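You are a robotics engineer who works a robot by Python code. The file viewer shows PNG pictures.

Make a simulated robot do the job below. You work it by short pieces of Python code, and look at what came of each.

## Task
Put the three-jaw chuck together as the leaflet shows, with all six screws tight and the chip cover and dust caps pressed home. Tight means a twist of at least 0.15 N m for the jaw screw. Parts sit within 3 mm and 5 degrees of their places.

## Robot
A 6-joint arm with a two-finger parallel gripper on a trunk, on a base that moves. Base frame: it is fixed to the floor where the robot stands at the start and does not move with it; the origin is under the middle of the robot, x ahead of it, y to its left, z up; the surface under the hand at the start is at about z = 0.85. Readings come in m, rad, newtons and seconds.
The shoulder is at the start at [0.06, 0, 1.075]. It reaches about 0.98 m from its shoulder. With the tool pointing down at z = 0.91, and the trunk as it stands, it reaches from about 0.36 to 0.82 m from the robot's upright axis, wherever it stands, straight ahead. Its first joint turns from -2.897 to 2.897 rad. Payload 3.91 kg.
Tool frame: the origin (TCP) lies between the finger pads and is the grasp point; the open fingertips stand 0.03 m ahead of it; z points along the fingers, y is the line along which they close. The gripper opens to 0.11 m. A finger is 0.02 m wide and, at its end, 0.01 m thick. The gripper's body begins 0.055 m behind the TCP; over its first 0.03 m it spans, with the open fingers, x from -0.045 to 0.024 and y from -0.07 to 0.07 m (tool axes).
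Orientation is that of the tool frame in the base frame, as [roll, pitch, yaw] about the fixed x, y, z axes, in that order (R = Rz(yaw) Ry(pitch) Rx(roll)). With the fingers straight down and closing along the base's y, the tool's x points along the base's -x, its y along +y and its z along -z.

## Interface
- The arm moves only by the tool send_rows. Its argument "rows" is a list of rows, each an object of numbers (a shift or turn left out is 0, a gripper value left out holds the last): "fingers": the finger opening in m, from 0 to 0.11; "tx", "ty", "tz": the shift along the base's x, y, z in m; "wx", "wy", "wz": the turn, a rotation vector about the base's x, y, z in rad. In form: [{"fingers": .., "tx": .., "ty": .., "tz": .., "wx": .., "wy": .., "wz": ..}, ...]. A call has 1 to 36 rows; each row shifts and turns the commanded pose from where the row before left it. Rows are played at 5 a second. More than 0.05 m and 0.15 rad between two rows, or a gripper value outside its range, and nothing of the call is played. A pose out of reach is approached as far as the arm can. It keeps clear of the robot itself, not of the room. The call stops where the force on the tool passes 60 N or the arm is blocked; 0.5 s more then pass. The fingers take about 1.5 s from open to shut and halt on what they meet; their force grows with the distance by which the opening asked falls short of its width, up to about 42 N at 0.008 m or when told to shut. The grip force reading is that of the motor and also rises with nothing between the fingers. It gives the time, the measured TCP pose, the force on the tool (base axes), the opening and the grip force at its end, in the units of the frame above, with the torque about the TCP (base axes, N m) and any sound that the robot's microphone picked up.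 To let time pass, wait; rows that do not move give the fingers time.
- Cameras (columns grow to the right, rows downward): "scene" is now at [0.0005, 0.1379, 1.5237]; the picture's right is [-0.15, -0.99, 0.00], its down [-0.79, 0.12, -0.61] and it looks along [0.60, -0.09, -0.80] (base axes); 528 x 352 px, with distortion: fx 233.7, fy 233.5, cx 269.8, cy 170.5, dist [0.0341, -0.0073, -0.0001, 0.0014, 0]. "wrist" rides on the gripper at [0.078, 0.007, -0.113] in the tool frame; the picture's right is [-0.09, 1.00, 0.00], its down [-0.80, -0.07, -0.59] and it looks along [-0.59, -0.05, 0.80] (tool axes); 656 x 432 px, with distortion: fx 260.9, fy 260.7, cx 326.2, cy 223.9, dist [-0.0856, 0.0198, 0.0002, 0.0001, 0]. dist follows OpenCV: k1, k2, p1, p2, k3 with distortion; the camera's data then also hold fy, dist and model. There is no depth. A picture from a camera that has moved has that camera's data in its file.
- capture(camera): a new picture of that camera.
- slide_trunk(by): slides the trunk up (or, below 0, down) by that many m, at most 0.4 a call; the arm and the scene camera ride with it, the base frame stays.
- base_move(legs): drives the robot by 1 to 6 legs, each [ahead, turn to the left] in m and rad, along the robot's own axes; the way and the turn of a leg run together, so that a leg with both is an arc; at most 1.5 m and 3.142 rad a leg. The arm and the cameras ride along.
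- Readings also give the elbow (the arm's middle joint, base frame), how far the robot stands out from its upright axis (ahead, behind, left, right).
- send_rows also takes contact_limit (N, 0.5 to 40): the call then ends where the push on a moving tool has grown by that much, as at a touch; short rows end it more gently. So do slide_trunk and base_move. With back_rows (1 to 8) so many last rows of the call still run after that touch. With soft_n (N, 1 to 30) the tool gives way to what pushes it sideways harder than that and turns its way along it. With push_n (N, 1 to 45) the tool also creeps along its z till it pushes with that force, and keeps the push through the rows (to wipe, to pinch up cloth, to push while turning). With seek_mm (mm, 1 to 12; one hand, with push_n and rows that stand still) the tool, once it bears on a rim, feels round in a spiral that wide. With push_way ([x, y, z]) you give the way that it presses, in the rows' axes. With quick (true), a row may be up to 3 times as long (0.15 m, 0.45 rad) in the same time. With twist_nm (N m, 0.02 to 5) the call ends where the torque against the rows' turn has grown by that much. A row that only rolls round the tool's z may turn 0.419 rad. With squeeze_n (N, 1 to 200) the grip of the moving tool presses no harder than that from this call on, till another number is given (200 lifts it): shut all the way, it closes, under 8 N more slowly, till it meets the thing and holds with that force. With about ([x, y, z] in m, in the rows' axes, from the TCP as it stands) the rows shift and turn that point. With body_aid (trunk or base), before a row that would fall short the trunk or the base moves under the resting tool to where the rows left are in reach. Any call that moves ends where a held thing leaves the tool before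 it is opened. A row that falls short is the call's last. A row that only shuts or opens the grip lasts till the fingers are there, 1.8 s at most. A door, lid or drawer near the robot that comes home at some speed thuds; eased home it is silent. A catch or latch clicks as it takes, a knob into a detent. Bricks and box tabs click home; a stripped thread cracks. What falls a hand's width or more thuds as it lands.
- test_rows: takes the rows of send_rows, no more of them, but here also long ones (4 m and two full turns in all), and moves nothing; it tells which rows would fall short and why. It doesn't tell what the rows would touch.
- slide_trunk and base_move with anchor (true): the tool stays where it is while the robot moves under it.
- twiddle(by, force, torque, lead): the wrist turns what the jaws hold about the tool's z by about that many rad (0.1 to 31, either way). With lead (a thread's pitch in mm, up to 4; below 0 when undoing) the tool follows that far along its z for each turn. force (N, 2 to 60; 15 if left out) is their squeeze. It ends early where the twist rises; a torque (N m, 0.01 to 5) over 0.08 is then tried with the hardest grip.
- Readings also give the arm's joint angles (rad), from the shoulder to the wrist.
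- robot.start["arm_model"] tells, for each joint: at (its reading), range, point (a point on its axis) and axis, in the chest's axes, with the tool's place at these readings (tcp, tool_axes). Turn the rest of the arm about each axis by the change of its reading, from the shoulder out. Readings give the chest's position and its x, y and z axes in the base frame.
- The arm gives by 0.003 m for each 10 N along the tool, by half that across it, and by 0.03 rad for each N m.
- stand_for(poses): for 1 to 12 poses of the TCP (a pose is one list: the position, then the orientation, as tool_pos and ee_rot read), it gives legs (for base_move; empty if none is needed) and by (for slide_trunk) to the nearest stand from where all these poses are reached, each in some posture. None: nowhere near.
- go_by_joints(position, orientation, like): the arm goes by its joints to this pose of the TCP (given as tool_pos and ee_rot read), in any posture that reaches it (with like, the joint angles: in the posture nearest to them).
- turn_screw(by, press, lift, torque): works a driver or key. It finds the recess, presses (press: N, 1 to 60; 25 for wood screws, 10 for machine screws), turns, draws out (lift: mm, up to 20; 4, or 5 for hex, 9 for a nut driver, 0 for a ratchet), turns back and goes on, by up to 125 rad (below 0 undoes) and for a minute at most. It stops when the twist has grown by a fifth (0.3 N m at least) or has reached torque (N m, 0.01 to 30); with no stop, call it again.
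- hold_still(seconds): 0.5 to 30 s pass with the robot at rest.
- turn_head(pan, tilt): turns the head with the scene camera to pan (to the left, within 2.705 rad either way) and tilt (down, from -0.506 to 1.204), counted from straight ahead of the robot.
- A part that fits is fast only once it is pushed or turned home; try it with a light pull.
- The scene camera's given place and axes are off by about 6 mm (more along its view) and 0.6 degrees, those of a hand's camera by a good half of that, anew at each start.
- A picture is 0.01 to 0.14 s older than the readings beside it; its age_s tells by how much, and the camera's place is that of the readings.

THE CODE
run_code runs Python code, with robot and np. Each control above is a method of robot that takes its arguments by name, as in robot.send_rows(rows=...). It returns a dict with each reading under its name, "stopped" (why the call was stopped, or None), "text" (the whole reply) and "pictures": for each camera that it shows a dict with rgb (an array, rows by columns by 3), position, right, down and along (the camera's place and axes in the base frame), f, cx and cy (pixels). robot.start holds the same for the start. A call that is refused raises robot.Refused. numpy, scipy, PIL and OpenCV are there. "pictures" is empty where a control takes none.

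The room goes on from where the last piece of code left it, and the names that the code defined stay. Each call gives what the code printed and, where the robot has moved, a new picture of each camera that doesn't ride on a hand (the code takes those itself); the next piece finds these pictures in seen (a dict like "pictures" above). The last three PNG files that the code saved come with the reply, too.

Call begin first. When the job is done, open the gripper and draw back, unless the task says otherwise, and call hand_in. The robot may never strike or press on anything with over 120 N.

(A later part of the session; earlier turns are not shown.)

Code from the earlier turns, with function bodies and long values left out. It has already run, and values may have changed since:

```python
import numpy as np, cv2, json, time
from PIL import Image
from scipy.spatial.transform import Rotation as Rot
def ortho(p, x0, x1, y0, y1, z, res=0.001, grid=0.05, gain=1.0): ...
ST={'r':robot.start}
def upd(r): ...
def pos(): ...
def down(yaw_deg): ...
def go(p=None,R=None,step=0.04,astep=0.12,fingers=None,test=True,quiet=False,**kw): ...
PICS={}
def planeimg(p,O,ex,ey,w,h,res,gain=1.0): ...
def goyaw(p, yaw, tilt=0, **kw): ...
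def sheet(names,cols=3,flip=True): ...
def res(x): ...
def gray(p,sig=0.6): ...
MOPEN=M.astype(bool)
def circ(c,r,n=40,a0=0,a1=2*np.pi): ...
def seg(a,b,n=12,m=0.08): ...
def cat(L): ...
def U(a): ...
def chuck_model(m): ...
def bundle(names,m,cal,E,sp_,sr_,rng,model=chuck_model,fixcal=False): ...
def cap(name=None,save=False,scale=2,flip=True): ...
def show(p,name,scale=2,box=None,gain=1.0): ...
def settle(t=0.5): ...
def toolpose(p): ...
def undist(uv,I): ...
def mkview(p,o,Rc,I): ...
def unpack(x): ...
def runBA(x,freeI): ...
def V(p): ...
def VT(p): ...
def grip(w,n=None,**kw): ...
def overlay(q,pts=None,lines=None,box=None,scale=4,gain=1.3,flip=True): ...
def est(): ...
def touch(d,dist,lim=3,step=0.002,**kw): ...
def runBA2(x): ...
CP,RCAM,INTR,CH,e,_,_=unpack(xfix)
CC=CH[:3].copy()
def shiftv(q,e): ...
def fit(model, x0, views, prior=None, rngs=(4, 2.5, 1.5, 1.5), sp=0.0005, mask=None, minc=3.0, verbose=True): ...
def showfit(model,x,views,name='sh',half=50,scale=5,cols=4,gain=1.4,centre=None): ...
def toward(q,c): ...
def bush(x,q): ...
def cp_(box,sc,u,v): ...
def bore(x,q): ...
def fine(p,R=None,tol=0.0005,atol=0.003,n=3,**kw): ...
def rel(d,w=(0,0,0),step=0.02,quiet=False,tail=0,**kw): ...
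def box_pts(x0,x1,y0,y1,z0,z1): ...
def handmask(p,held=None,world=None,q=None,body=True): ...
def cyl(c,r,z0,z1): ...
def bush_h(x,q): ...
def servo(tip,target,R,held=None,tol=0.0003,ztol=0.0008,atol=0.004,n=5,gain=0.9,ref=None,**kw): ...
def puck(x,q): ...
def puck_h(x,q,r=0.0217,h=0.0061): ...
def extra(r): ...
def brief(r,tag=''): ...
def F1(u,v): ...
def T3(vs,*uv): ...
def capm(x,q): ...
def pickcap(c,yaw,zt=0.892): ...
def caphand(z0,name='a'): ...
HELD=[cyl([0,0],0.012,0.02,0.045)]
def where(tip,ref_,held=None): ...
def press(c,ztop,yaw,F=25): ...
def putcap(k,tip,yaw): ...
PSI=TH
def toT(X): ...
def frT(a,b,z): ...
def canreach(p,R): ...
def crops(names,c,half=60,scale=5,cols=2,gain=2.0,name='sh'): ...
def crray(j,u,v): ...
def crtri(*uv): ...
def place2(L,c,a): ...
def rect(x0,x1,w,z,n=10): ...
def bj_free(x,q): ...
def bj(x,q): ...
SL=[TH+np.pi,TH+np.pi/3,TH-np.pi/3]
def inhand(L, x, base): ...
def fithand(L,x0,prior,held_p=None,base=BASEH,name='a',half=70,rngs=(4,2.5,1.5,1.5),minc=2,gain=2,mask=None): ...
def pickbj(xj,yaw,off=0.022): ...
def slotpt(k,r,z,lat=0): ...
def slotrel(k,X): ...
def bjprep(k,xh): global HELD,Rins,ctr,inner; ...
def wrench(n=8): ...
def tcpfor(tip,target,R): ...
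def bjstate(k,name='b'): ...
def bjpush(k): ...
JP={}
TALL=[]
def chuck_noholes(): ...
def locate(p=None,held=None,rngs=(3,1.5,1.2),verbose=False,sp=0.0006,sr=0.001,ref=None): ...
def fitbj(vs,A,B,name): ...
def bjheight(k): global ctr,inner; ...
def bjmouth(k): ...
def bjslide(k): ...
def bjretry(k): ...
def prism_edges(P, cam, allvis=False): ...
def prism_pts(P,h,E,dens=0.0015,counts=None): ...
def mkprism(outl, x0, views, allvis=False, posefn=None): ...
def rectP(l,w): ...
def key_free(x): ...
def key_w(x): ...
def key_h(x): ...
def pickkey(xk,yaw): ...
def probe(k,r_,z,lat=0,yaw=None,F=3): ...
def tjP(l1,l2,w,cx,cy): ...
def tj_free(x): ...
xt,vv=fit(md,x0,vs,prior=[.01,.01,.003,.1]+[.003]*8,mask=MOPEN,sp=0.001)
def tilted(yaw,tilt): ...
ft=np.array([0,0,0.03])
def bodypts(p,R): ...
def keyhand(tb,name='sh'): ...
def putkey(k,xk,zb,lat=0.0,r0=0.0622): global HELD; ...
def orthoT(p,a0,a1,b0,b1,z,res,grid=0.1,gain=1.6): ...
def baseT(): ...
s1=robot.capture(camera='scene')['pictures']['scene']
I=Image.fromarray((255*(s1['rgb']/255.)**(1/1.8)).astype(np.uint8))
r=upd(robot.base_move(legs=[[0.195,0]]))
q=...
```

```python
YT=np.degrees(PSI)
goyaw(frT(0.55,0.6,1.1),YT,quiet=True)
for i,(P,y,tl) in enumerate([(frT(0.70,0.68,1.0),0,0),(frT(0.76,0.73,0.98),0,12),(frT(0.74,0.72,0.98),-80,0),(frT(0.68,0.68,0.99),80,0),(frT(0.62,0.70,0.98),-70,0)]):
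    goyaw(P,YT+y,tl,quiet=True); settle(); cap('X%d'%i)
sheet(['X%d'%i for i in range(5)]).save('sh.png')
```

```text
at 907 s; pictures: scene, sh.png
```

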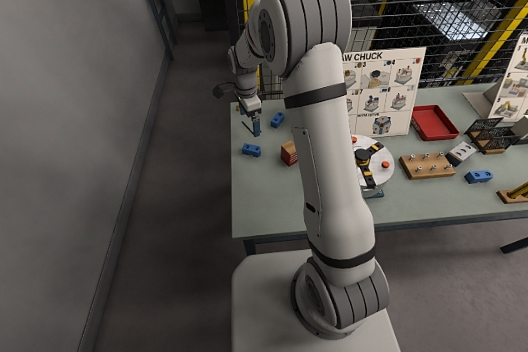

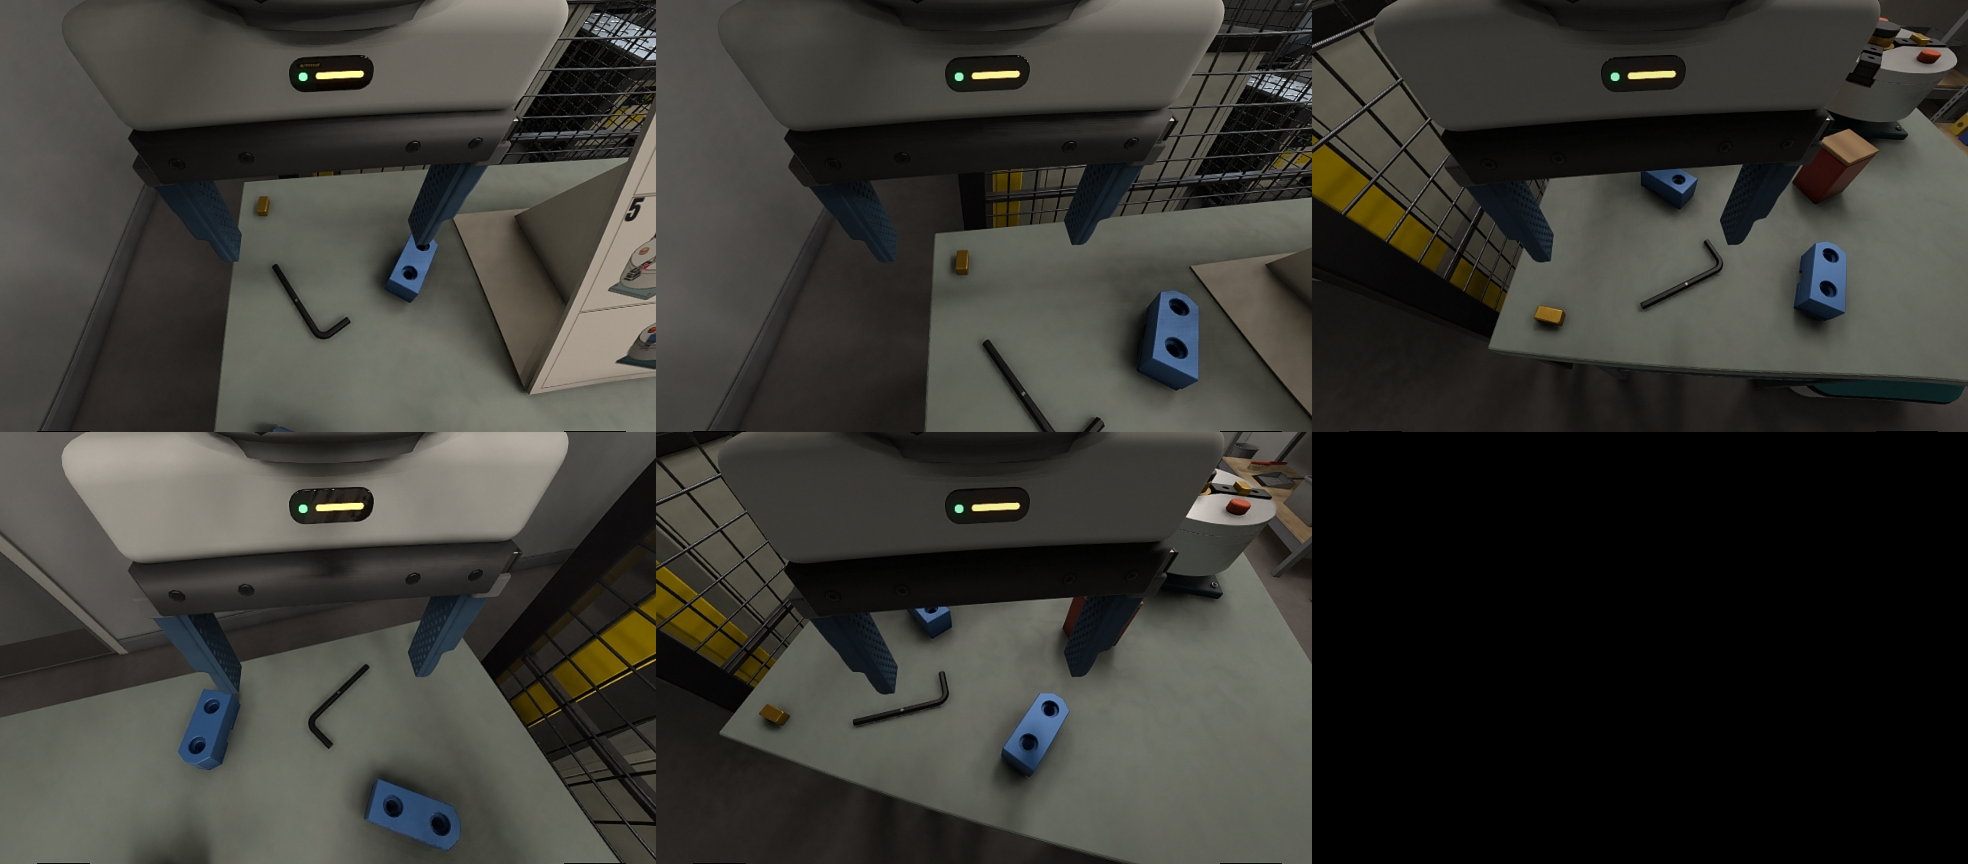

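```python
XV=[V(PICS['X%d'%i]) for i in range(5)]
c,e=T3(XV,(263,204),(962,259),(1550,314),None,(773,713)); print(c,e,toT(c))
vs=[XV[i] for i in (0,1,2,4)]; x0=[c[0],c[1],0.862,PSI+0.1]
md=mkprism(key_w,x0,vs); xkc,vv=fit(md,x0,vs,prior=[.01,.01,.0003,.3],mask=MOPEN,sp=0.001,rngs=(4,3,2,1.5,1.5)); showfit(md,xkc,vv,'a',half=25,scale=8,gain=1.4); print(np.degrees(xkc[3]-PSI),toT(xkc[:3]))
TJD=xt[4:].copy()
def tj_w(x): return tjP(*TJD[:5]),TJD[5],x[:3],Rot.from_euler('z',x[3])
def tjmodel(x0,vs,outl=tj_w):
    md0=mkprism(outl,x0,vs,allvis=True)
    def md(x,q):
        X,T=md0(x,q); _,_,c,R=outl(x); X2,T2=cat([circ([TJD[6],0,0],TJD[7],20),circ([-TJD[6],0,0],TJD[7],20)]); return np.vstack([X,R.apply(X2)+c]),np.vstack([T,R.apply(T2)])
    return md
def fittj(vs,hn,ho,name):
    c=(hn+ho)/2; x0=[c[0],c[1],0.8789,np.arctan2(*(hn-ho)[1::-1])]; md=tjmodel(x0,vs)
    x_,vv=fit(md,x0,vs,prior=[.01,.01,.0005,.1],mask=MOPEN,sp=0.001); showfit(md,x_,vv,name,half=45,scale=5,gain=1.4); print(np.degrees(x_[3]-PSI),toT(x_[:3])); return x_
tl1=fittj([XV[i] for i in (2,3,4)],T3(XV,None,None,(1831,255),(197,745),(1050,708))[0],T3(XV,None,None,(1828,288),(211,706),(1029,742))[0],'b')
tl2=fittj([XV[i] for i in (0,1,3)],T3(XV,None,(1178,305),None,(440,824))[0],T3(XV,(410,272),(1176,348),None,(392,806))[0],'b')
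HK=[T3(XV,(275,266),(986,341),(1642,306),(368,666),(854,722)),T3(XV,(322,336),None,(1720,266),(311,724),(946,700)),T3(XV,(347,320),(1100,420),(1707,241),(331,745),(942,673))]
for h in HK: print(h,toT(h[0]))
crops(['X0','X2','X3','X4'],(HK[0][0]+HK[1][0])/2,half=60,scale=6,gain=2.2)
```

```text
[0.9825 0.5168 0.8609] 1.1 [0.8193 0.7492 0.8609]
fit [ 0.9841  0.5171  0.8619 -0.3435] n [26, 34, 29, 40] cost/pt 0.14
-4.987136405897977 [0.8207 0.7498 0.8619]
fit [ 0.7289  0.5336  0.8791 -2.2172] n [160, 133, 126] cost/pt 0.11
-112.33821110468276 [0.5697 0.7011 0.8791]
fit [ 0.8476  0.3848  0.8788 -0.8943] n [119, 172, 150] cost/pt 0.15
-36.545699515309366 [0.7223 0.5873 0.8788]
(array([0.9014, 0.5214, 0.8523]), np.float64(1.8)) [0.7396 0.733  0.8523]
(array([0.8152, 0.4966, 0.8494]), np.float64(1.8)) [0.6626 0.6872 0.8494]
(array([0.8209, 0.4683, 0.8541]), np.float64(1.9)) [0.6753 0.6612 0.8541]
at 907 s; pictures: a.png, b.png, sh.png
```

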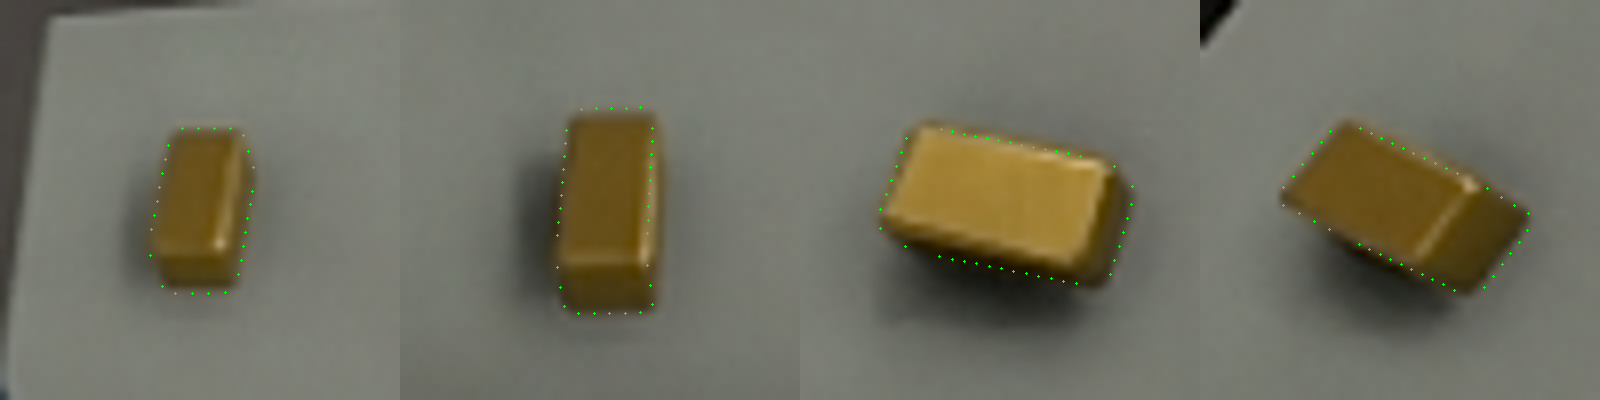

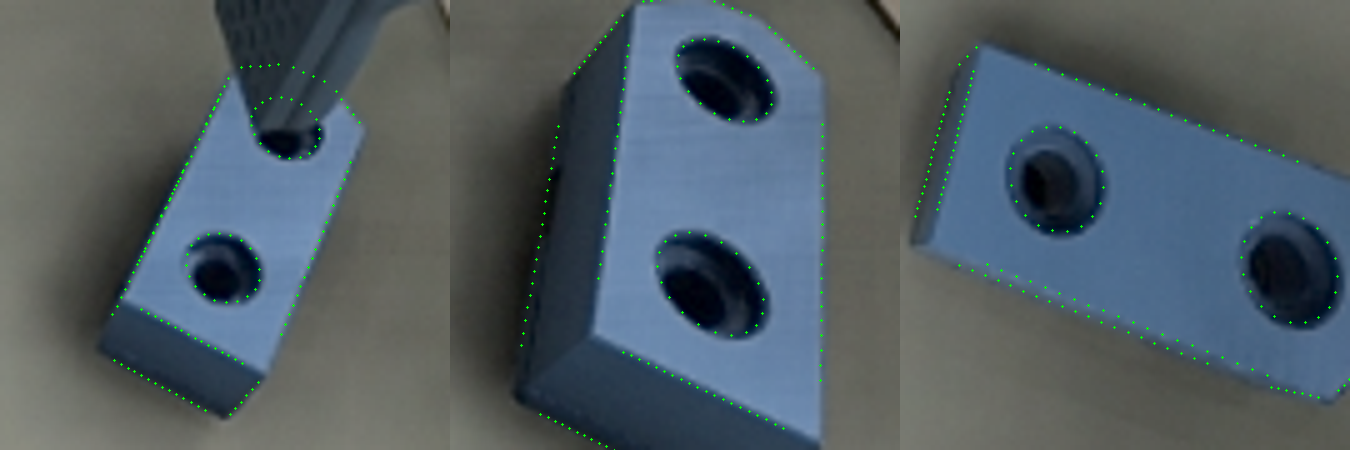

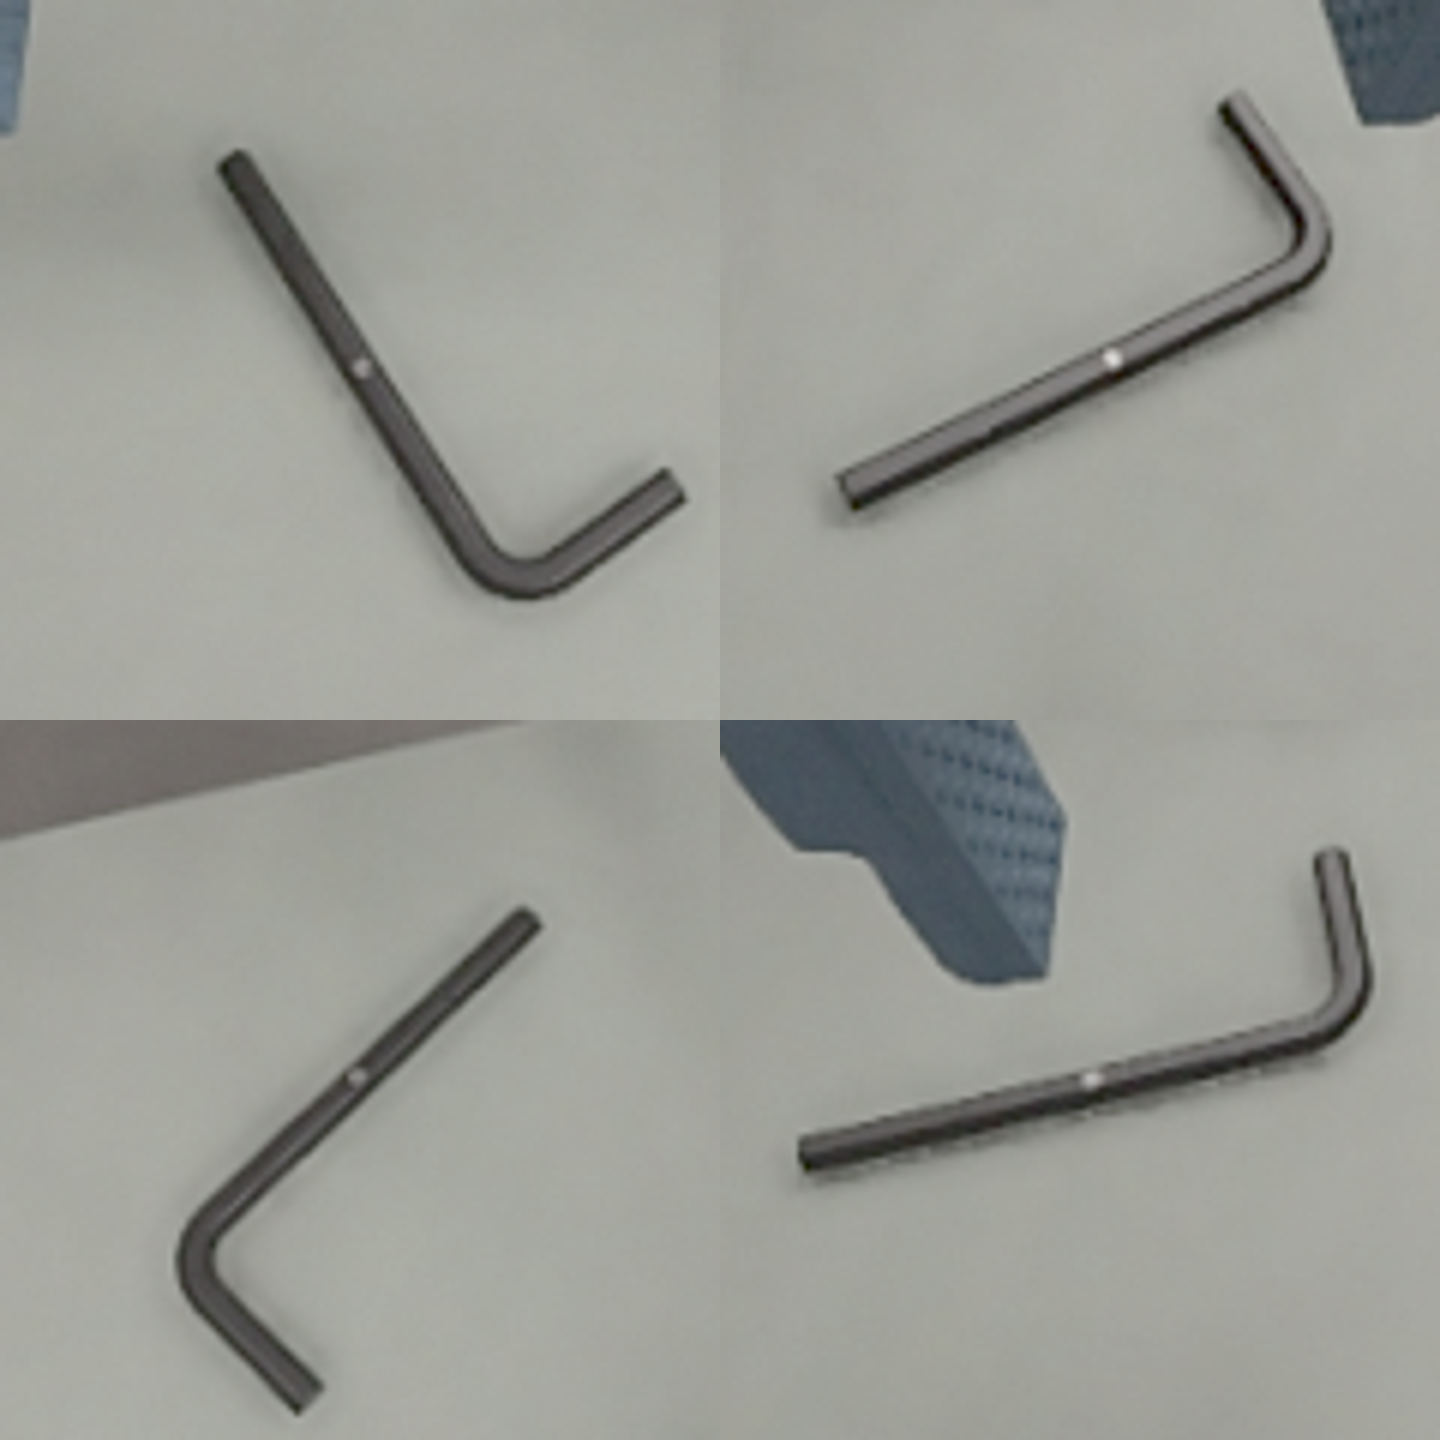

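```python
ya=np.degrees(xkc[3]); Rk=tilted(ya,20); Pk=tcpfor(ft,[xkc[0],xkc[1],0.8562],Rk)
goyaw(frT(0.72,0.73,1.0),ya,quiet=True,fingers=0.032)
go(Pk-0.08*Rk.apply([0,0,1]),Rk,quiet=True); print(canreach(Pk,Rk))
go(Pk-0.02*Rk.apply([0,0,1]),Rk,quiet=True,contact_limit=4)
r=go(Pk,Rk,contact_limit=4,step=0.002); show(cap(),'b',4,(200,170,460,330),1.4)
```

```text
every row is in reach
 t=916.6 p [0.9754 0.5215 0.8846] rpy [3.141 0.347 2.795] F [0.3, 0.4, -0.3] T [0.03, -0.01, 0.0] w 0.0319 g 0.0 []
at 917 s; pictures: scene, b.png
```

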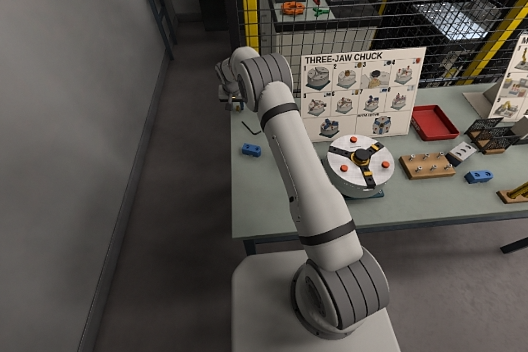

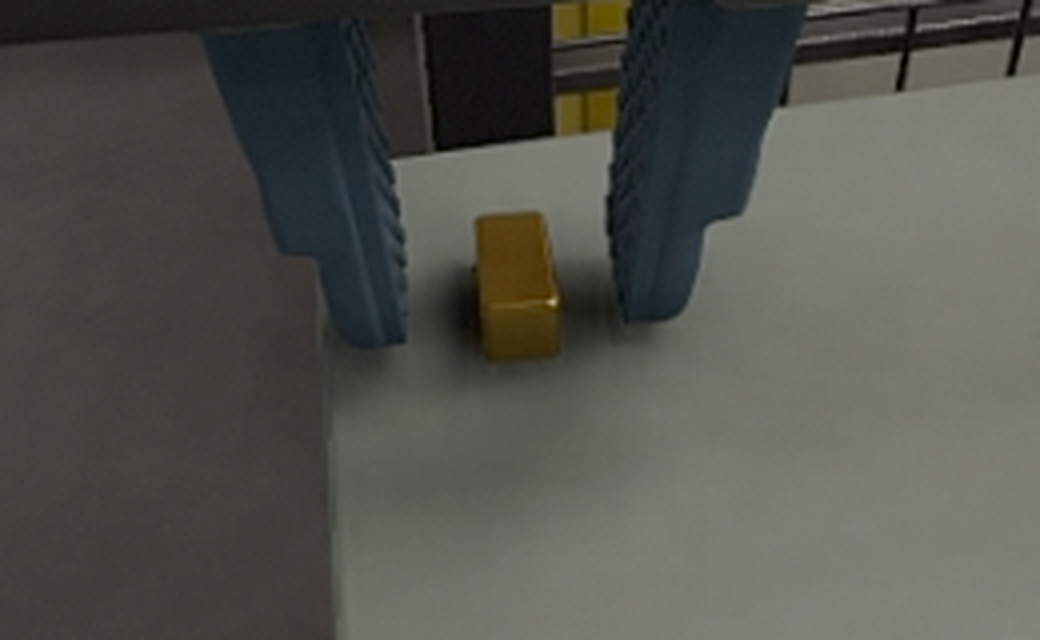

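```python
r=grip(0.0,2); brief(r)
rel([0,0,0.012],quiet=True,step=0.006); rel(-0.04*U(PSI)+[0,0,0.06],quiet=True)
tgt=frT(0.45,0.66,0.8562); Rk2=tilted(YT+80,20); Pp=tcpfor(ft,tgt,Rk2)
go(tcpfor(ft,frT(0.5,0.68,0.95),Rk),Rk,quiet=True)
Rk2=tilted(YT-80,20); Pp=tcpfor(ft,tgt,Rk2)
go(Pp+[0,0,0.06],Rk2,quiet=True); go(Pp+[0,0,0.008],Rk2,quiet=True)
r=touch([0,0,-1],0.016,3,0.0007); brief(r)
grip(0.03); rel([0,0,0.05],quiet=True); grip(0.11); settle(); cap('Y5')
go([tgt[0],tgt[1],0.98],down(YT-80),quiet=True); goyaw([tgt[0],tgt[1],0.97],YT+10,quiet=True); settle(); cap('Y6')
vs=[V(PICS[n_]) for n_ in ('Y5','Y6')]; x0=[tgt[0],tgt[1],0.862,np.radians(YT-80)]
md=mkprism(key_w,x0,vs); xkc2,vv=fit(md,x0,vs,prior=[.01,.01,.0003,.1],mask=MOPEN,sp=0.001); showfit(md,xkc2,vv,'a',half=25,scale=8,gain=1.2); print(np.degrees(xkc2[3]-PSI),toT(xkc2[:3]))
assert np.linalg.norm(xkc2[:2]-tgt[:2])<0.005
tb=pickkey(xkc2,np.degrees(xkc2[3])+90); xh=keyhand(tb)
go(pos()+[0,0,0.16],quiet=True)
ok=putkey(1,xh[0],xh[2]+0.012,lat=-0.0001); print(ok)
```

```text
t=917.8 p [0.9756 0.5215 0.8843] rpy [3.141 0.347 2.795] F [-0.2, -0.5, 0.6] T [-0.05, -0.04, -0.02] w 0.0108 g 41.8 ['mean force: [0.05, -0.25, -0.02]']
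 t=929.0 p [0.6027 0.535  0.8843] rpy [3.14  0.341 1.49 ] F [0.0, 0.3, 1.5] T [-0.04, 0.03, 0.03] w 0.0108 g 42.1 ["stopped in row 14: the force on the tool changed by as much as was asked; the commanded pose now lies on the row's line, as far along as the tool got"]
fit [ 0.6017  0.5244  0.8619 -1.6683] n [44, 41] cost/pt 0.20
-80.89326632108805 [0.449  0.6599 0.8619]
fine err mm [-0.0103 -0.6321  0.4158] mrad [-1.1377 -1.8558  2.1945] it 2
 t=945.1 p [0.6017 0.5239 0.8865] rpy [-3.141  0.001  3.045] F [-0.6, 0.6, 0.7] T [0.0, 0.0, -0.01] w 0.0229 g 41.7 ['mean force: [-0.1, 0.08, -0.01]']
table-based [0.0001 0.0006 0.0243]
fit [ 0.     -0.0003  0.0243 -0.0003 -0.      0.0005  0.0001] n [36] cost/pt 0.02
servo off mm [-0.07  0.35  0.16] mrad [-0.8 -1.  -3.2] it 1 F [0.1, 0.0, 0.7]
 t=956.0 p [0.5472 0.2997 0.994 ] rpy [-3.14   0.    -2.354] F [0.2, -0.1, 0.1] T [0.02, 0.0, -0.01] w 0.0229 g 42.0 ["stopped in row 21: the force on the tool changed by as much as was asked; the commanded pose now lies on the row's line, as far along as the tool got"]
key bottom [63.56 -0.19 -3.27]
True
at 956 s; pictures: scene, a.png, sh.png, b.png
```

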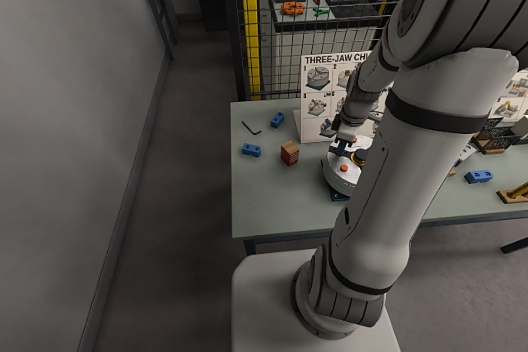

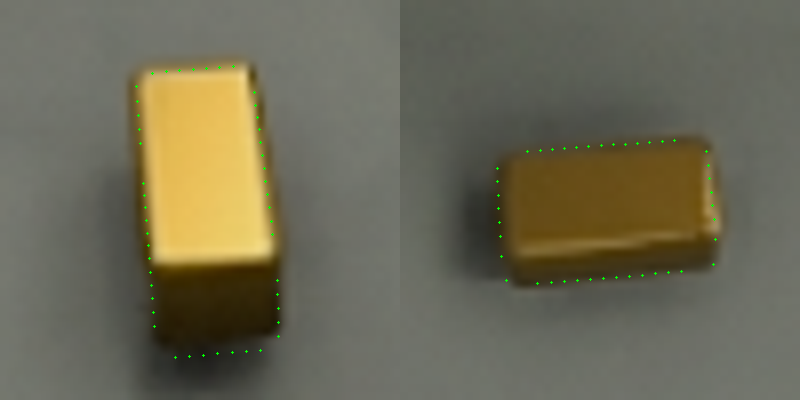

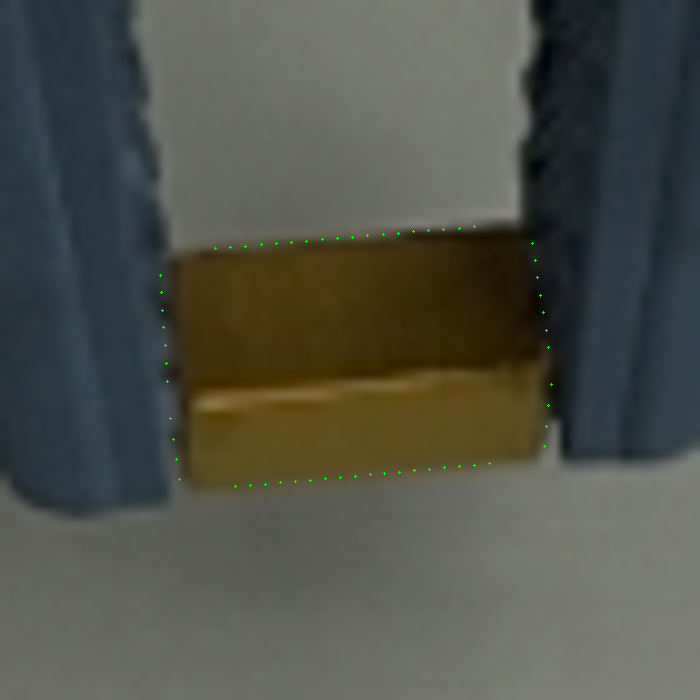

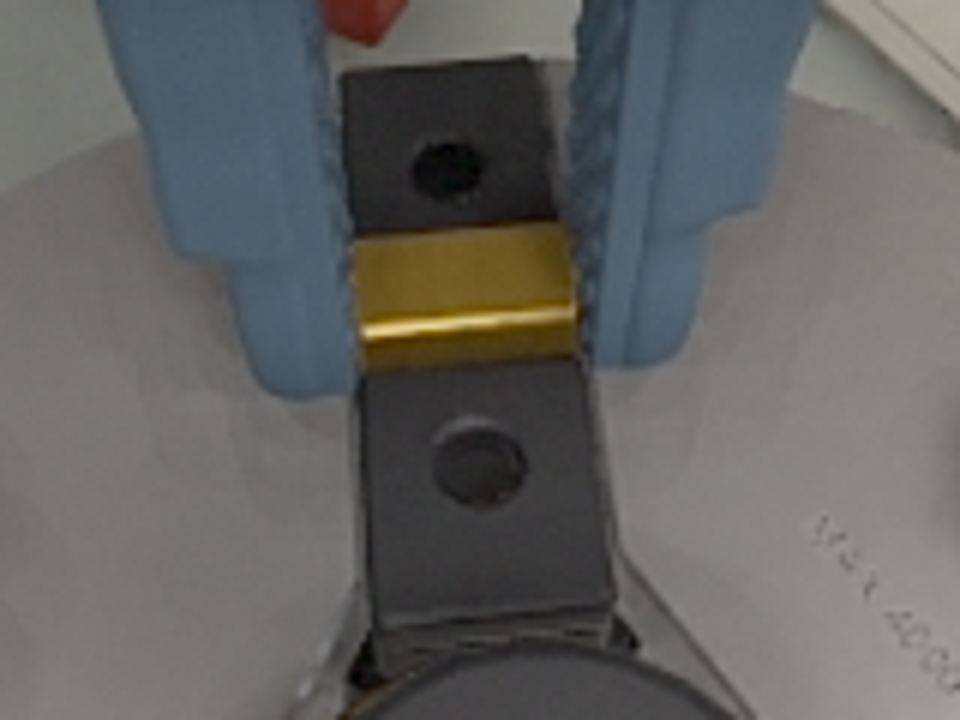

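```python
r=grip(0.034); brief(r); rel([0,0,0.016],quiet=True); grip(0.0)
probe(1,0.063,0.969,F=5)
def nudge(k,F=6,z=0.9505):
    f2=np.array([0.01,0,0.03]); R=down(np.degrees(SL[k]))
    go(tcpfor(f2,slotpt(k,0.106,pos()[2]-0.03),R),R,quiet=True)
    servo(f2,slotpt(k,0.103,z),R,None,tol=0.0008,n=3,atol=0.008)
    r=touch(-U(SL[k]),0.014,F,0.0005); q=locate(); print('nudge',slotrel(k,q['t']+q['Rt']@f2),r['stopped'] is not None)
    rel(0.008*U(SL[k]),quiet=True,step=0.004); rel([0,0,0.07],quiet=True)
nudge(1); grip(0.11)
RV=[]
for i,(y,z) in enumerate([(45,1.05),(135,1.06),(-45,1.05),(-125,1.06)]):
    goyaw(np.r_[CC[:2]+0.02*U(np.radians(y))[:2],z],y,quiet=True); settle(); p=cap('M%d'%(i+4)); RV.append(locate(p,verbose=True))
BJ2=[seg([0.009,s*0.0115,0],[0.033,s*0.0115,0],8) for s in(1,-1)]+[seg([-0.009,s*0.0115,0],[-0.033,s*0.0115,0],8) for s in(1,-1)]+[seg([0.0339,-0.0115,0],[0.0339,0.0115,0],8),circ([0.0181,0,0],0.0045,14),circ([-0.0181,0,0],0.0045,14)]
bj2=lambda x,q: place2(BJ2,x[:3],x[3]); KP={}
for k in range(3):
    c=slotpt(k,0.0622,0.9615); xx,vv=fit(bj2,[c[0],c[1],c[2],SL[k]],RV,prior=[.003,.003,.001,.02],sp=0.0001,minc=2,mask=MOPEN,rngs=(2.5,1.5,1.5),verbose=False); JP[k]=xx
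    x0=[xx[0],xx[1],0.9688,SL[k]+np.pi/2]; f=lambda x,q: place2(rect(-0.0115,0.0115,0.0052,0,8),x[:3],x[3])
    KP[k],_=fit(f,x0,RV,prior=[.002,.002,.001,.03],sp=0.0001,mask=MOPEN,rngs=(2.5,1.5,1.5),verbose=False)
    print(k,'jaw',slotrel(k,xx[:3]),np.degrees(xx[3]-SL[k]).round(2),'key',slotrel(k,KP[k][:3]),np.degrees(KP[k][3]-SL[k]-np.pi/2).round(2))
ortho(RV[2],CC[0]-0.11,CC[0]+0.11,CC[1]-0.11,CC[1]+0.11,0.964,0.0002,grid=None,gain=1.5).save('sh.png')
```

```text
t=956.9 p [0.5473 0.2997 0.9938] rpy [ 3.141  0.    -2.354] F [1.1, -0.3, -0.2] T [0.01, 0.02, 0.0] w 0.0337 g 0.0 ['mean force: [0.34, 0.25, 0.41]']
servo off mm [-0.43  0.67 -0.41] mrad [-1.  -0.4 -3.3] it 1 F [-0.2, -0.2, -0.5]
probe [63.08  0.81  8.84] [0.0, 0.3, 0.8] True
servo off mm [ 0.17  0.29 -0.35] mrad [-2.  -0.7  5.3] it 2 F [-0.1, 0.2, -0.2]
nudge [95.17 -0.08 -8.96] True
locate e [ 0.2183 -0.4036 -0.1955 -1.0828 -0.0297 -0.8297] n 264 cost/pt 0.09
TEST would fall short: row 11 (row 11: joint 6 at its end (1 is at the shoulder); short by 0.002 m and 0.052 rad; no clear posture reaches the last pose from here; it does with the base -0.1 m ahead and 0.0 to the left; it does with the tool turned by [0.192, -0.192, 0.0] rad about the base axes; with body_aid the robot looks for a place from which the rows are in reach)
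Traceback (most recent call last):
  File "code84", line 13, in <module>
    goyaw(np.r_[CC[:2]+0.02*U(np.radians(y))[:2],z],y,quiet=True); settle(); p=cap('M%d'%(i+4)); RV.append(locate(p,verbose=True))
    ~~~~~^^^^^^^^^^^^^^^^^^^^^^^^^^^^^^^^^^^^^^^^^^^^^^^^^^^^^^^^
  File "code10", line 16, in goyaw
    r=go(p0+(p-p0)*i/n,R,astep=0.145,**kw)
  File "code4", line 10, in go
    print('TEST',t['text']); raise RuntimeError('would fall short')
                             ^^^^^^^^^^^^^^^^^^^^^^^^^^^^^^^^^^^^^^
RuntimeError: would fall short
at 977 s; pictures: scene
```

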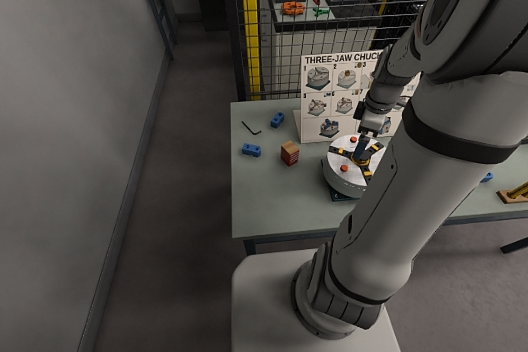

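```python
for i,(y,z) in enumerate([(115,1.06),(-45,1.05),(-135,1.06)]):
    goyaw(np.r_[CC[:2]+0.02*U(np.radians(y))[:2],z],y,quiet=True); settle(); p=cap('M%d'%(i+5)); RV.append(locate(p,verbose=True))
BJ2=[seg([0.009,s*0.0115,0],[0.033,s*0.0115,0],8) for s in(1,-1)]+[seg([-0.009,s*0.0115,0],[-0.033,s*0.0115,0],8) for s in(1,-1)]+[seg([0.0339,-0.0115,0],[0.0339,0.0115,0],8),circ([0.0181,0,0],0.0045,14),circ([-0.0181,0,0],0.0045,14)]
bj2=lambda x,q: place2(BJ2,x[:3],x[3]); KP={}
for k in range(3):
    c=slotpt(k,0.0622,0.9615); xx,vv=fit(bj2,[c[0],c[1],c[2],SL[k]],RV,prior=[.003,.003,.001,.02],sp=0.0001,minc=2,mask=MOPEN,rngs=(2.5,1.5,1.5),verbose=False); JP[k]=xx
    x0=[xx[0],xx[1],0.9688,SL[k]+np.pi/2]; f=lambda x,q: place2(rect(-0.0115,0.0115,0.0052,0,8),x[:3],x[3])
    KP[k],_=fit(f,x0,RV,prior=[.002,.002,.001,.03],sp=0.0001,mask=MOPEN,rngs=(2.5,1.5,1.5),verbose=False)
    print(k,'jaw',slotrel(k,xx[:3]),np.degrees(xx[3]-SL[k]).round(2),'key',slotrel(k,KP[k][:3]),np.degrees(KP[k][3]-SL[k]-np.pi/2).round(2))
ortho(RV[2],CC[0]-0.11,CC[0]+0.11,CC[1]-0.11,CC[1]+0.11,0.964,0.0002,grid=None,gain=1.5).save('sh.png')
```

```text
locate e [ 0.3189 -0.6834 -0.1552 -1.0678  0.5447 -0.3607] n 325 cost/pt 0.07
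locate e [ 0.7185  0.2323  0.9191 -0.3925 -0.5496  0.0859] n 303 cost/pt 0.07
locate e [ 0.334   0.2079  0.3475 -0.5312  0.0046  0.1587] n 328 cost/pt 0.06
0 jaw [62.03  0.29  2.83] 0.16 key [62.1   0.14  9.44] -1.05
1 jaw [60.93  0.4   3.24] 0.06 key [60.72  0.2   8.59] 0.29
2 jaw [62.6  -0.28  2.54] -0.09 key [62.69 -0.16  9.3 ] -1.05
at 988 s; pictures: scene, sh.png
```

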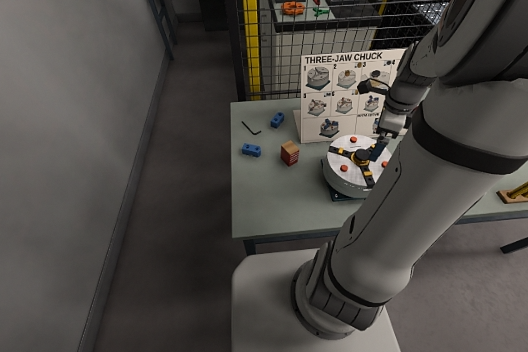

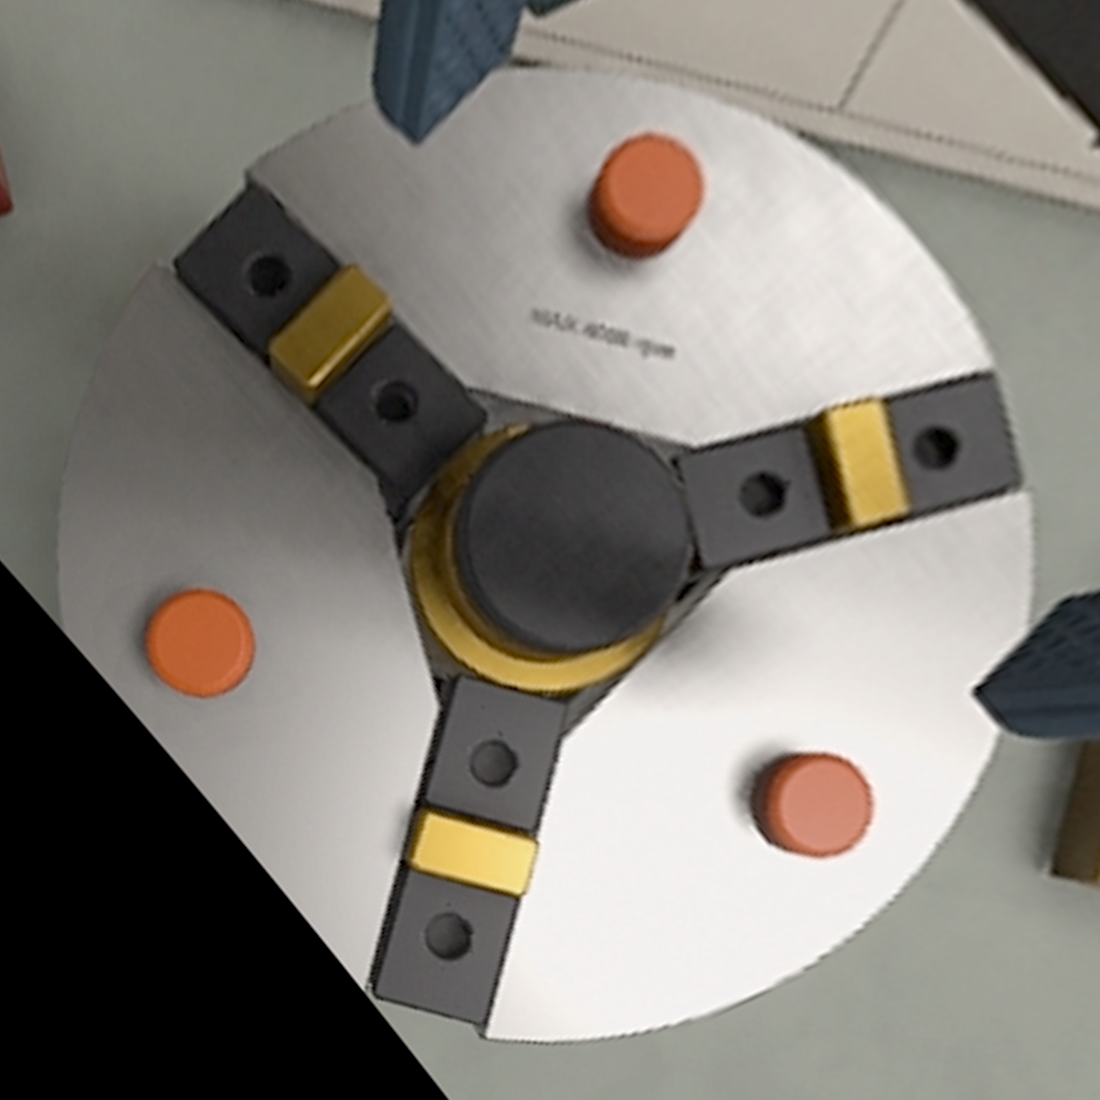

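```python
def tj_h(x): return tjP(*TJD[:5]),TJD[5],x[:3],Rot.from_rotvec(x[3:6])*Rot.from_matrix(np.diag([1.,-1,-1]))
def tjhand(x0,name='a'):
    p=cap(); qt=VT(p); md=tjmodel(x0,[qt],tj_h)
    xh,_=fit(md,x0,[qt],prior=[.002,.001,.0006,.004,.004,.005],sp=1e-6,mask=handmask(p),rngs=(3,2,1.5,1.5)); showfit(md,xh,[qt],name,half=75,scale=5,gain=1.5); return xh
def picktj(x_):
    yaw=np.degrees(x_[3])+180
    goyaw([x_[0],x_[1],0.99],yaw,quiet=True,fingers=0.05); go([x_[0],x_[1],0.92],down(yaw),quiet=True,contact_limit=5)
    fine([x_[0],x_[1],0.893],down(yaw),n=2,tol=0.001,atol=0.005)
    r=grip(0.0,2); brief(r); t,Rm=est(); tb=Rm.T@(np.array([x_[0],x_[1],0.8789])-t); print('table-based',tb)
    rel([0,0,0.02],step=0.005,quiet=True)
    return tjhand([tb[0],-0.0003,tb[2],0,0,0])
goyaw(frT(0.5,0.6,1.08),YT,quiet=True)
xh=picktj(tl1)
```

```text
fine err mm [ 0.7516 -0.6277  0.3618] mrad [-2.1663  0.419  -3.0019] it 2
 t=999.9 p [0.7305 0.533  0.8932] rpy [-3.14  -0.002 -2.22 ] F [-0.5, 1.1, 0.2] T [-0.03, 0.0, 0.02] w 0.0294 g 42.2 ['mean force: [-0.43, -0.04, 0.53]']
table-based [0.0001 0.0009 0.0144]
fit [-0.0008 -0.0004  0.0146 -0.0001  0.005  -0.0001] n [135] cost/pt 0.26
at 1001 s; pictures: scene, a.png
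```

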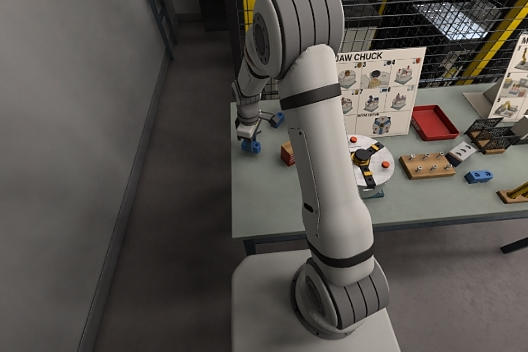

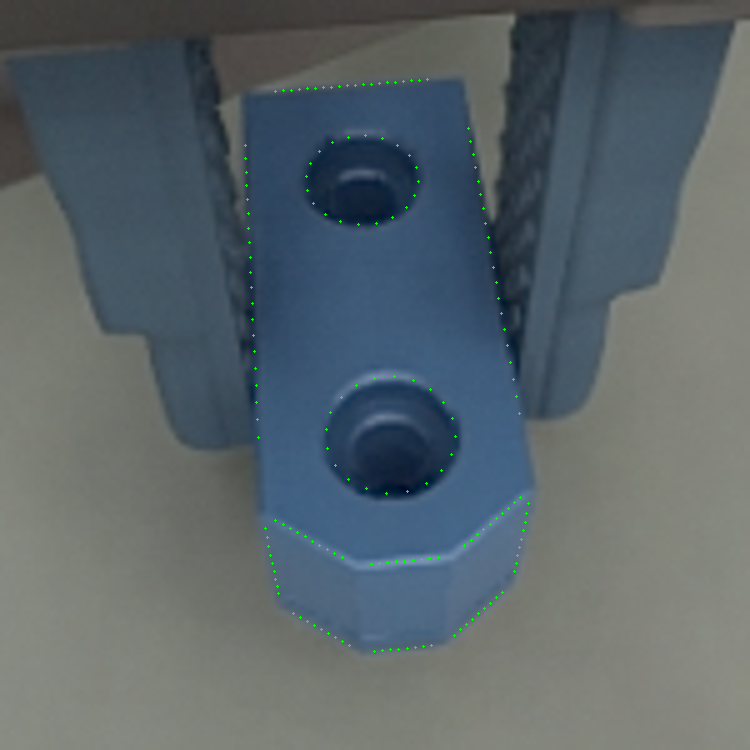

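```python
def puttj(k,xh):
    global HELD,tjtip,tjR
    yaw=np.degrees(JP[k][3]); tjR=down(yaw); tjtip=np.array([xh[0],xh[1],xh[2]+0.029]); HELD=[box_pts(xh[0]-0.035,xh[0]+0.035,-0.016,0.016,xh[2]-0.001,xh[2]+0.031)]
    c=np.array([JP[k][0],JP[k][1],0.]); go([pos()[0],pos()[1],1.08],quiet=True)
    goyaw(c+[0,0,1.08],yaw,quiet=True); go(c+[0,0,1.02],tjR,quiet=True)
    for t_ in range(3):
        q=servo(tjtip,c+[0,0,0.9712],tjR,HELD,tol=0.0004,ztol=0.0006,n=8,atol=0.004,gain=0.75)
        r=touch([0,0,-1],0.014,4,0.0005); brief(r)
        q=locate(held=HELD); d=slotrel(k,q['t']+q['Rt']@tjtip); print('bottom',d,'want',slotrel(k,c),'yaw err',np.degrees(Rot.from_matrix(q['Rt']@tjR.as_matrix().T).as_rotvec()))
        overlay(q,pts=q['used'],box=(180,150,480,400),scale=4,gain=1.5).save('b.png')
        if d[2]<4.5: return True
        rel([0,0,0.003],quiet=True)
    return False
ok=puttj(1,xh); print(ok)
```

```text
servo off mm [ 0.29 -0.07 -0.34] mrad [ 2.4 -0.5  1.3] it 4 F [-0.4, 0.5, -2.6]
 t=1010.5 p [0.5455 0.2964 1.0116] rpy [-3.14  -0.002 -2.351] F [0.3, 0.1, -1.9] T [0.01, 0.02, -0.03] w 0.0294 g 42.0 ["stopped in row 10: the force on the tool changed by as much as was asked; the commanded pose now lies on the row's line, as far along as the tool got"]
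bottom [60.95 -0.06  7.48] want [  60.93    0.4  -959.97] yaw err [-0.1558 -0.0216  0.0004]
servo off mm [ 0.1  -0.08  0.01] mrad [-3.5 -0.4  1.6] it 1 F [-0.4, -0.5, -1.8]
 t=1014.2 p [0.5455 0.2964 1.012 ] rpy [-3.141 -0.003 -2.348] F [0.5, 0.0, -0.8] T [0.01, -0.01, -0.02] w 0.0294 g 42.0 ["stopped in row 11: the force on the tool changed by as much as was asked; the commanded pose now lies on the row's line, as far along as the tool got"]
bottom [60.91 -0.04  7.68] want [  60.93    0.4  -959.97] yaw err [-0.1724 -0.0098  0.0751]
servo off mm [-0.12 -0.04  0.07] mrad [-2.5 -1.5  2. ] it 2 F [-0.6, 0.4, -0.7]
 t=1020.5 p [0.5456 0.2969 1.0063] rpy [-3.141 -0.001 -2.347] F [0.2, 0.6, -0.6] T [-0.01, 0.02, 0.01] w 0.0294 g 41.6 ["stopped in row 22: the force on the tool changed by as much as was asked; the commanded pose now lies on the row's line, as far along as the tool got"]
bottom [61.31  0.29  3.05] want [  60.93    0.4  -959.97] yaw err [-0.1463 -0.0316  0.092 ]
True
at 1020 s; pictures: scene, b.png
```

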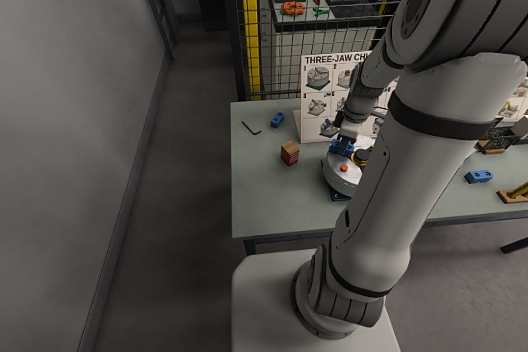

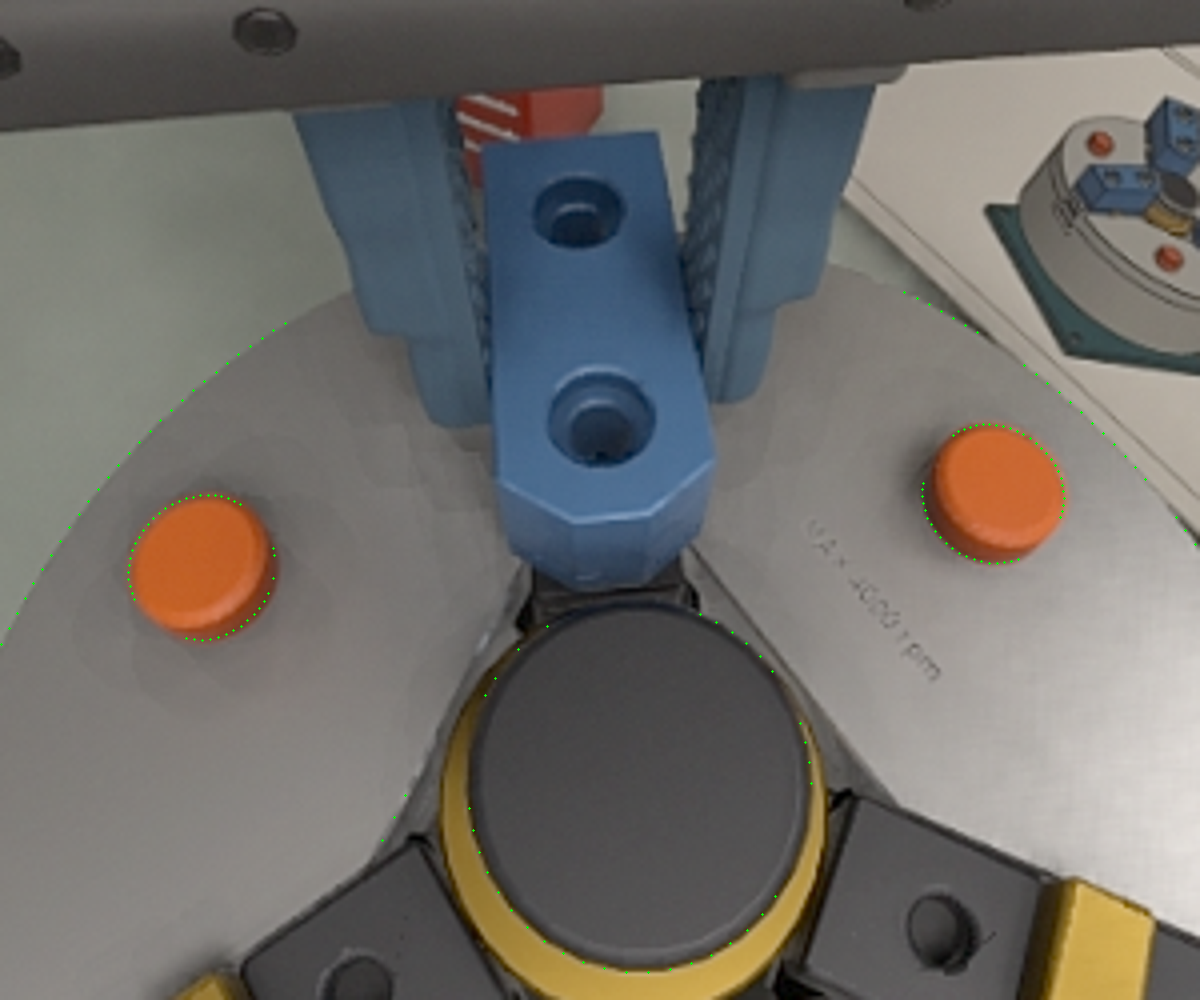

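```python
TJ={}
def tjhull(x_): 
    R=Rot.from_euler('z',x_[3]); return R.apply(box_pts(-0.035,0.035,-0.016,0.016,-0.031,0.001))+x_[:3]
def lookdown(c,yaw,h=0.075,name=None):
    # camera straight above c (it then shows near the picture's lower edge)
    R=tilted(yaw,-14); t=np.array([c[0],c[1],c[2]+h+0.1])-R.apply(CP)
    goyaw(t+[0,0,0.01],yaw,-14,quiet=True) ; go(t,R,quiet=True); settle(); return locate(cap(name))
def checktj(k):
    c=slotpt(k,0.062,0.992); x0=np.array([c[0],c[1],0.992,SL[k]+np.pi]); 
    if len(TALL)<=list(TJ.keys()).__len__() and k not in TJ: TALL.append(tjhull(x0))
    vs=[]; ims=[]
    for r_ in (0.044,0.080):
        h=slotpt(k,r_,0.992); q=lookdown(h,np.degrees(SL[k])); vs.append(q)
        ims.append(planeimg(q,h-0.02*U(SL[k])+0.02*U(SL[k]+np.pi/2),-U(SL[k]+np.pi/2),U(SL[k]),0.04,0.04,0.00008,2.6))
    md=tjmodel(x0,vs); x_,vv=fit(md,x0,vs,prior=[.003,.003,.001,.03],mask=MOPEN,sp=0.0001,rngs=(3,2,1.5,1.5)); TJ[k]=x_
    print('top jaw',slotrel(k,x_[:3]),np.degrees(x_[3]-SL[k]-np.pi).round(2),'base jaw',slotrel(k,JP[k][:3]),np.degrees(JP[k][3]-SL[k]).round(2),'cam over hole',[slotrel(k,q['position']) for q in vs])
    S=Image.new('RGB',(1000,500)); [S.paste(im,(500*i,0)) for i,im in enumerate(ims)]; S.save('a.png'); showfit(md,x_,vv,'b',half=75,scale=4,gain=1.5)
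r=grip(0.05); brief(r); rel([0,0,0.06],quiet=True); grip(0.11)
checktj(1)
```

```text
t=1021.6 p [0.545  0.2968 1.007 ] rpy [ 3.141 -0.001 -2.347] F [0.2, 0.0, -0.5] T [0.01, 0.0, -0.01] w 0.0498 g 0.1 ['mean force: [0.16, 0.13, -0.14]']
fit [0.5461 0.296  0.9924 3.9327] n [122, 110] cost/pt 0.19
top jaw [60.74  0.11 32.48] 0.02 base jaw [60.93  0.4   3.24] 0.06 cam over hole [array([ 43.83,  -0.66, 206.55]), array([ 78.3 ,  -0.04, 208.25])]
at 1029 s; pictures: scene, a.png, b.png
```

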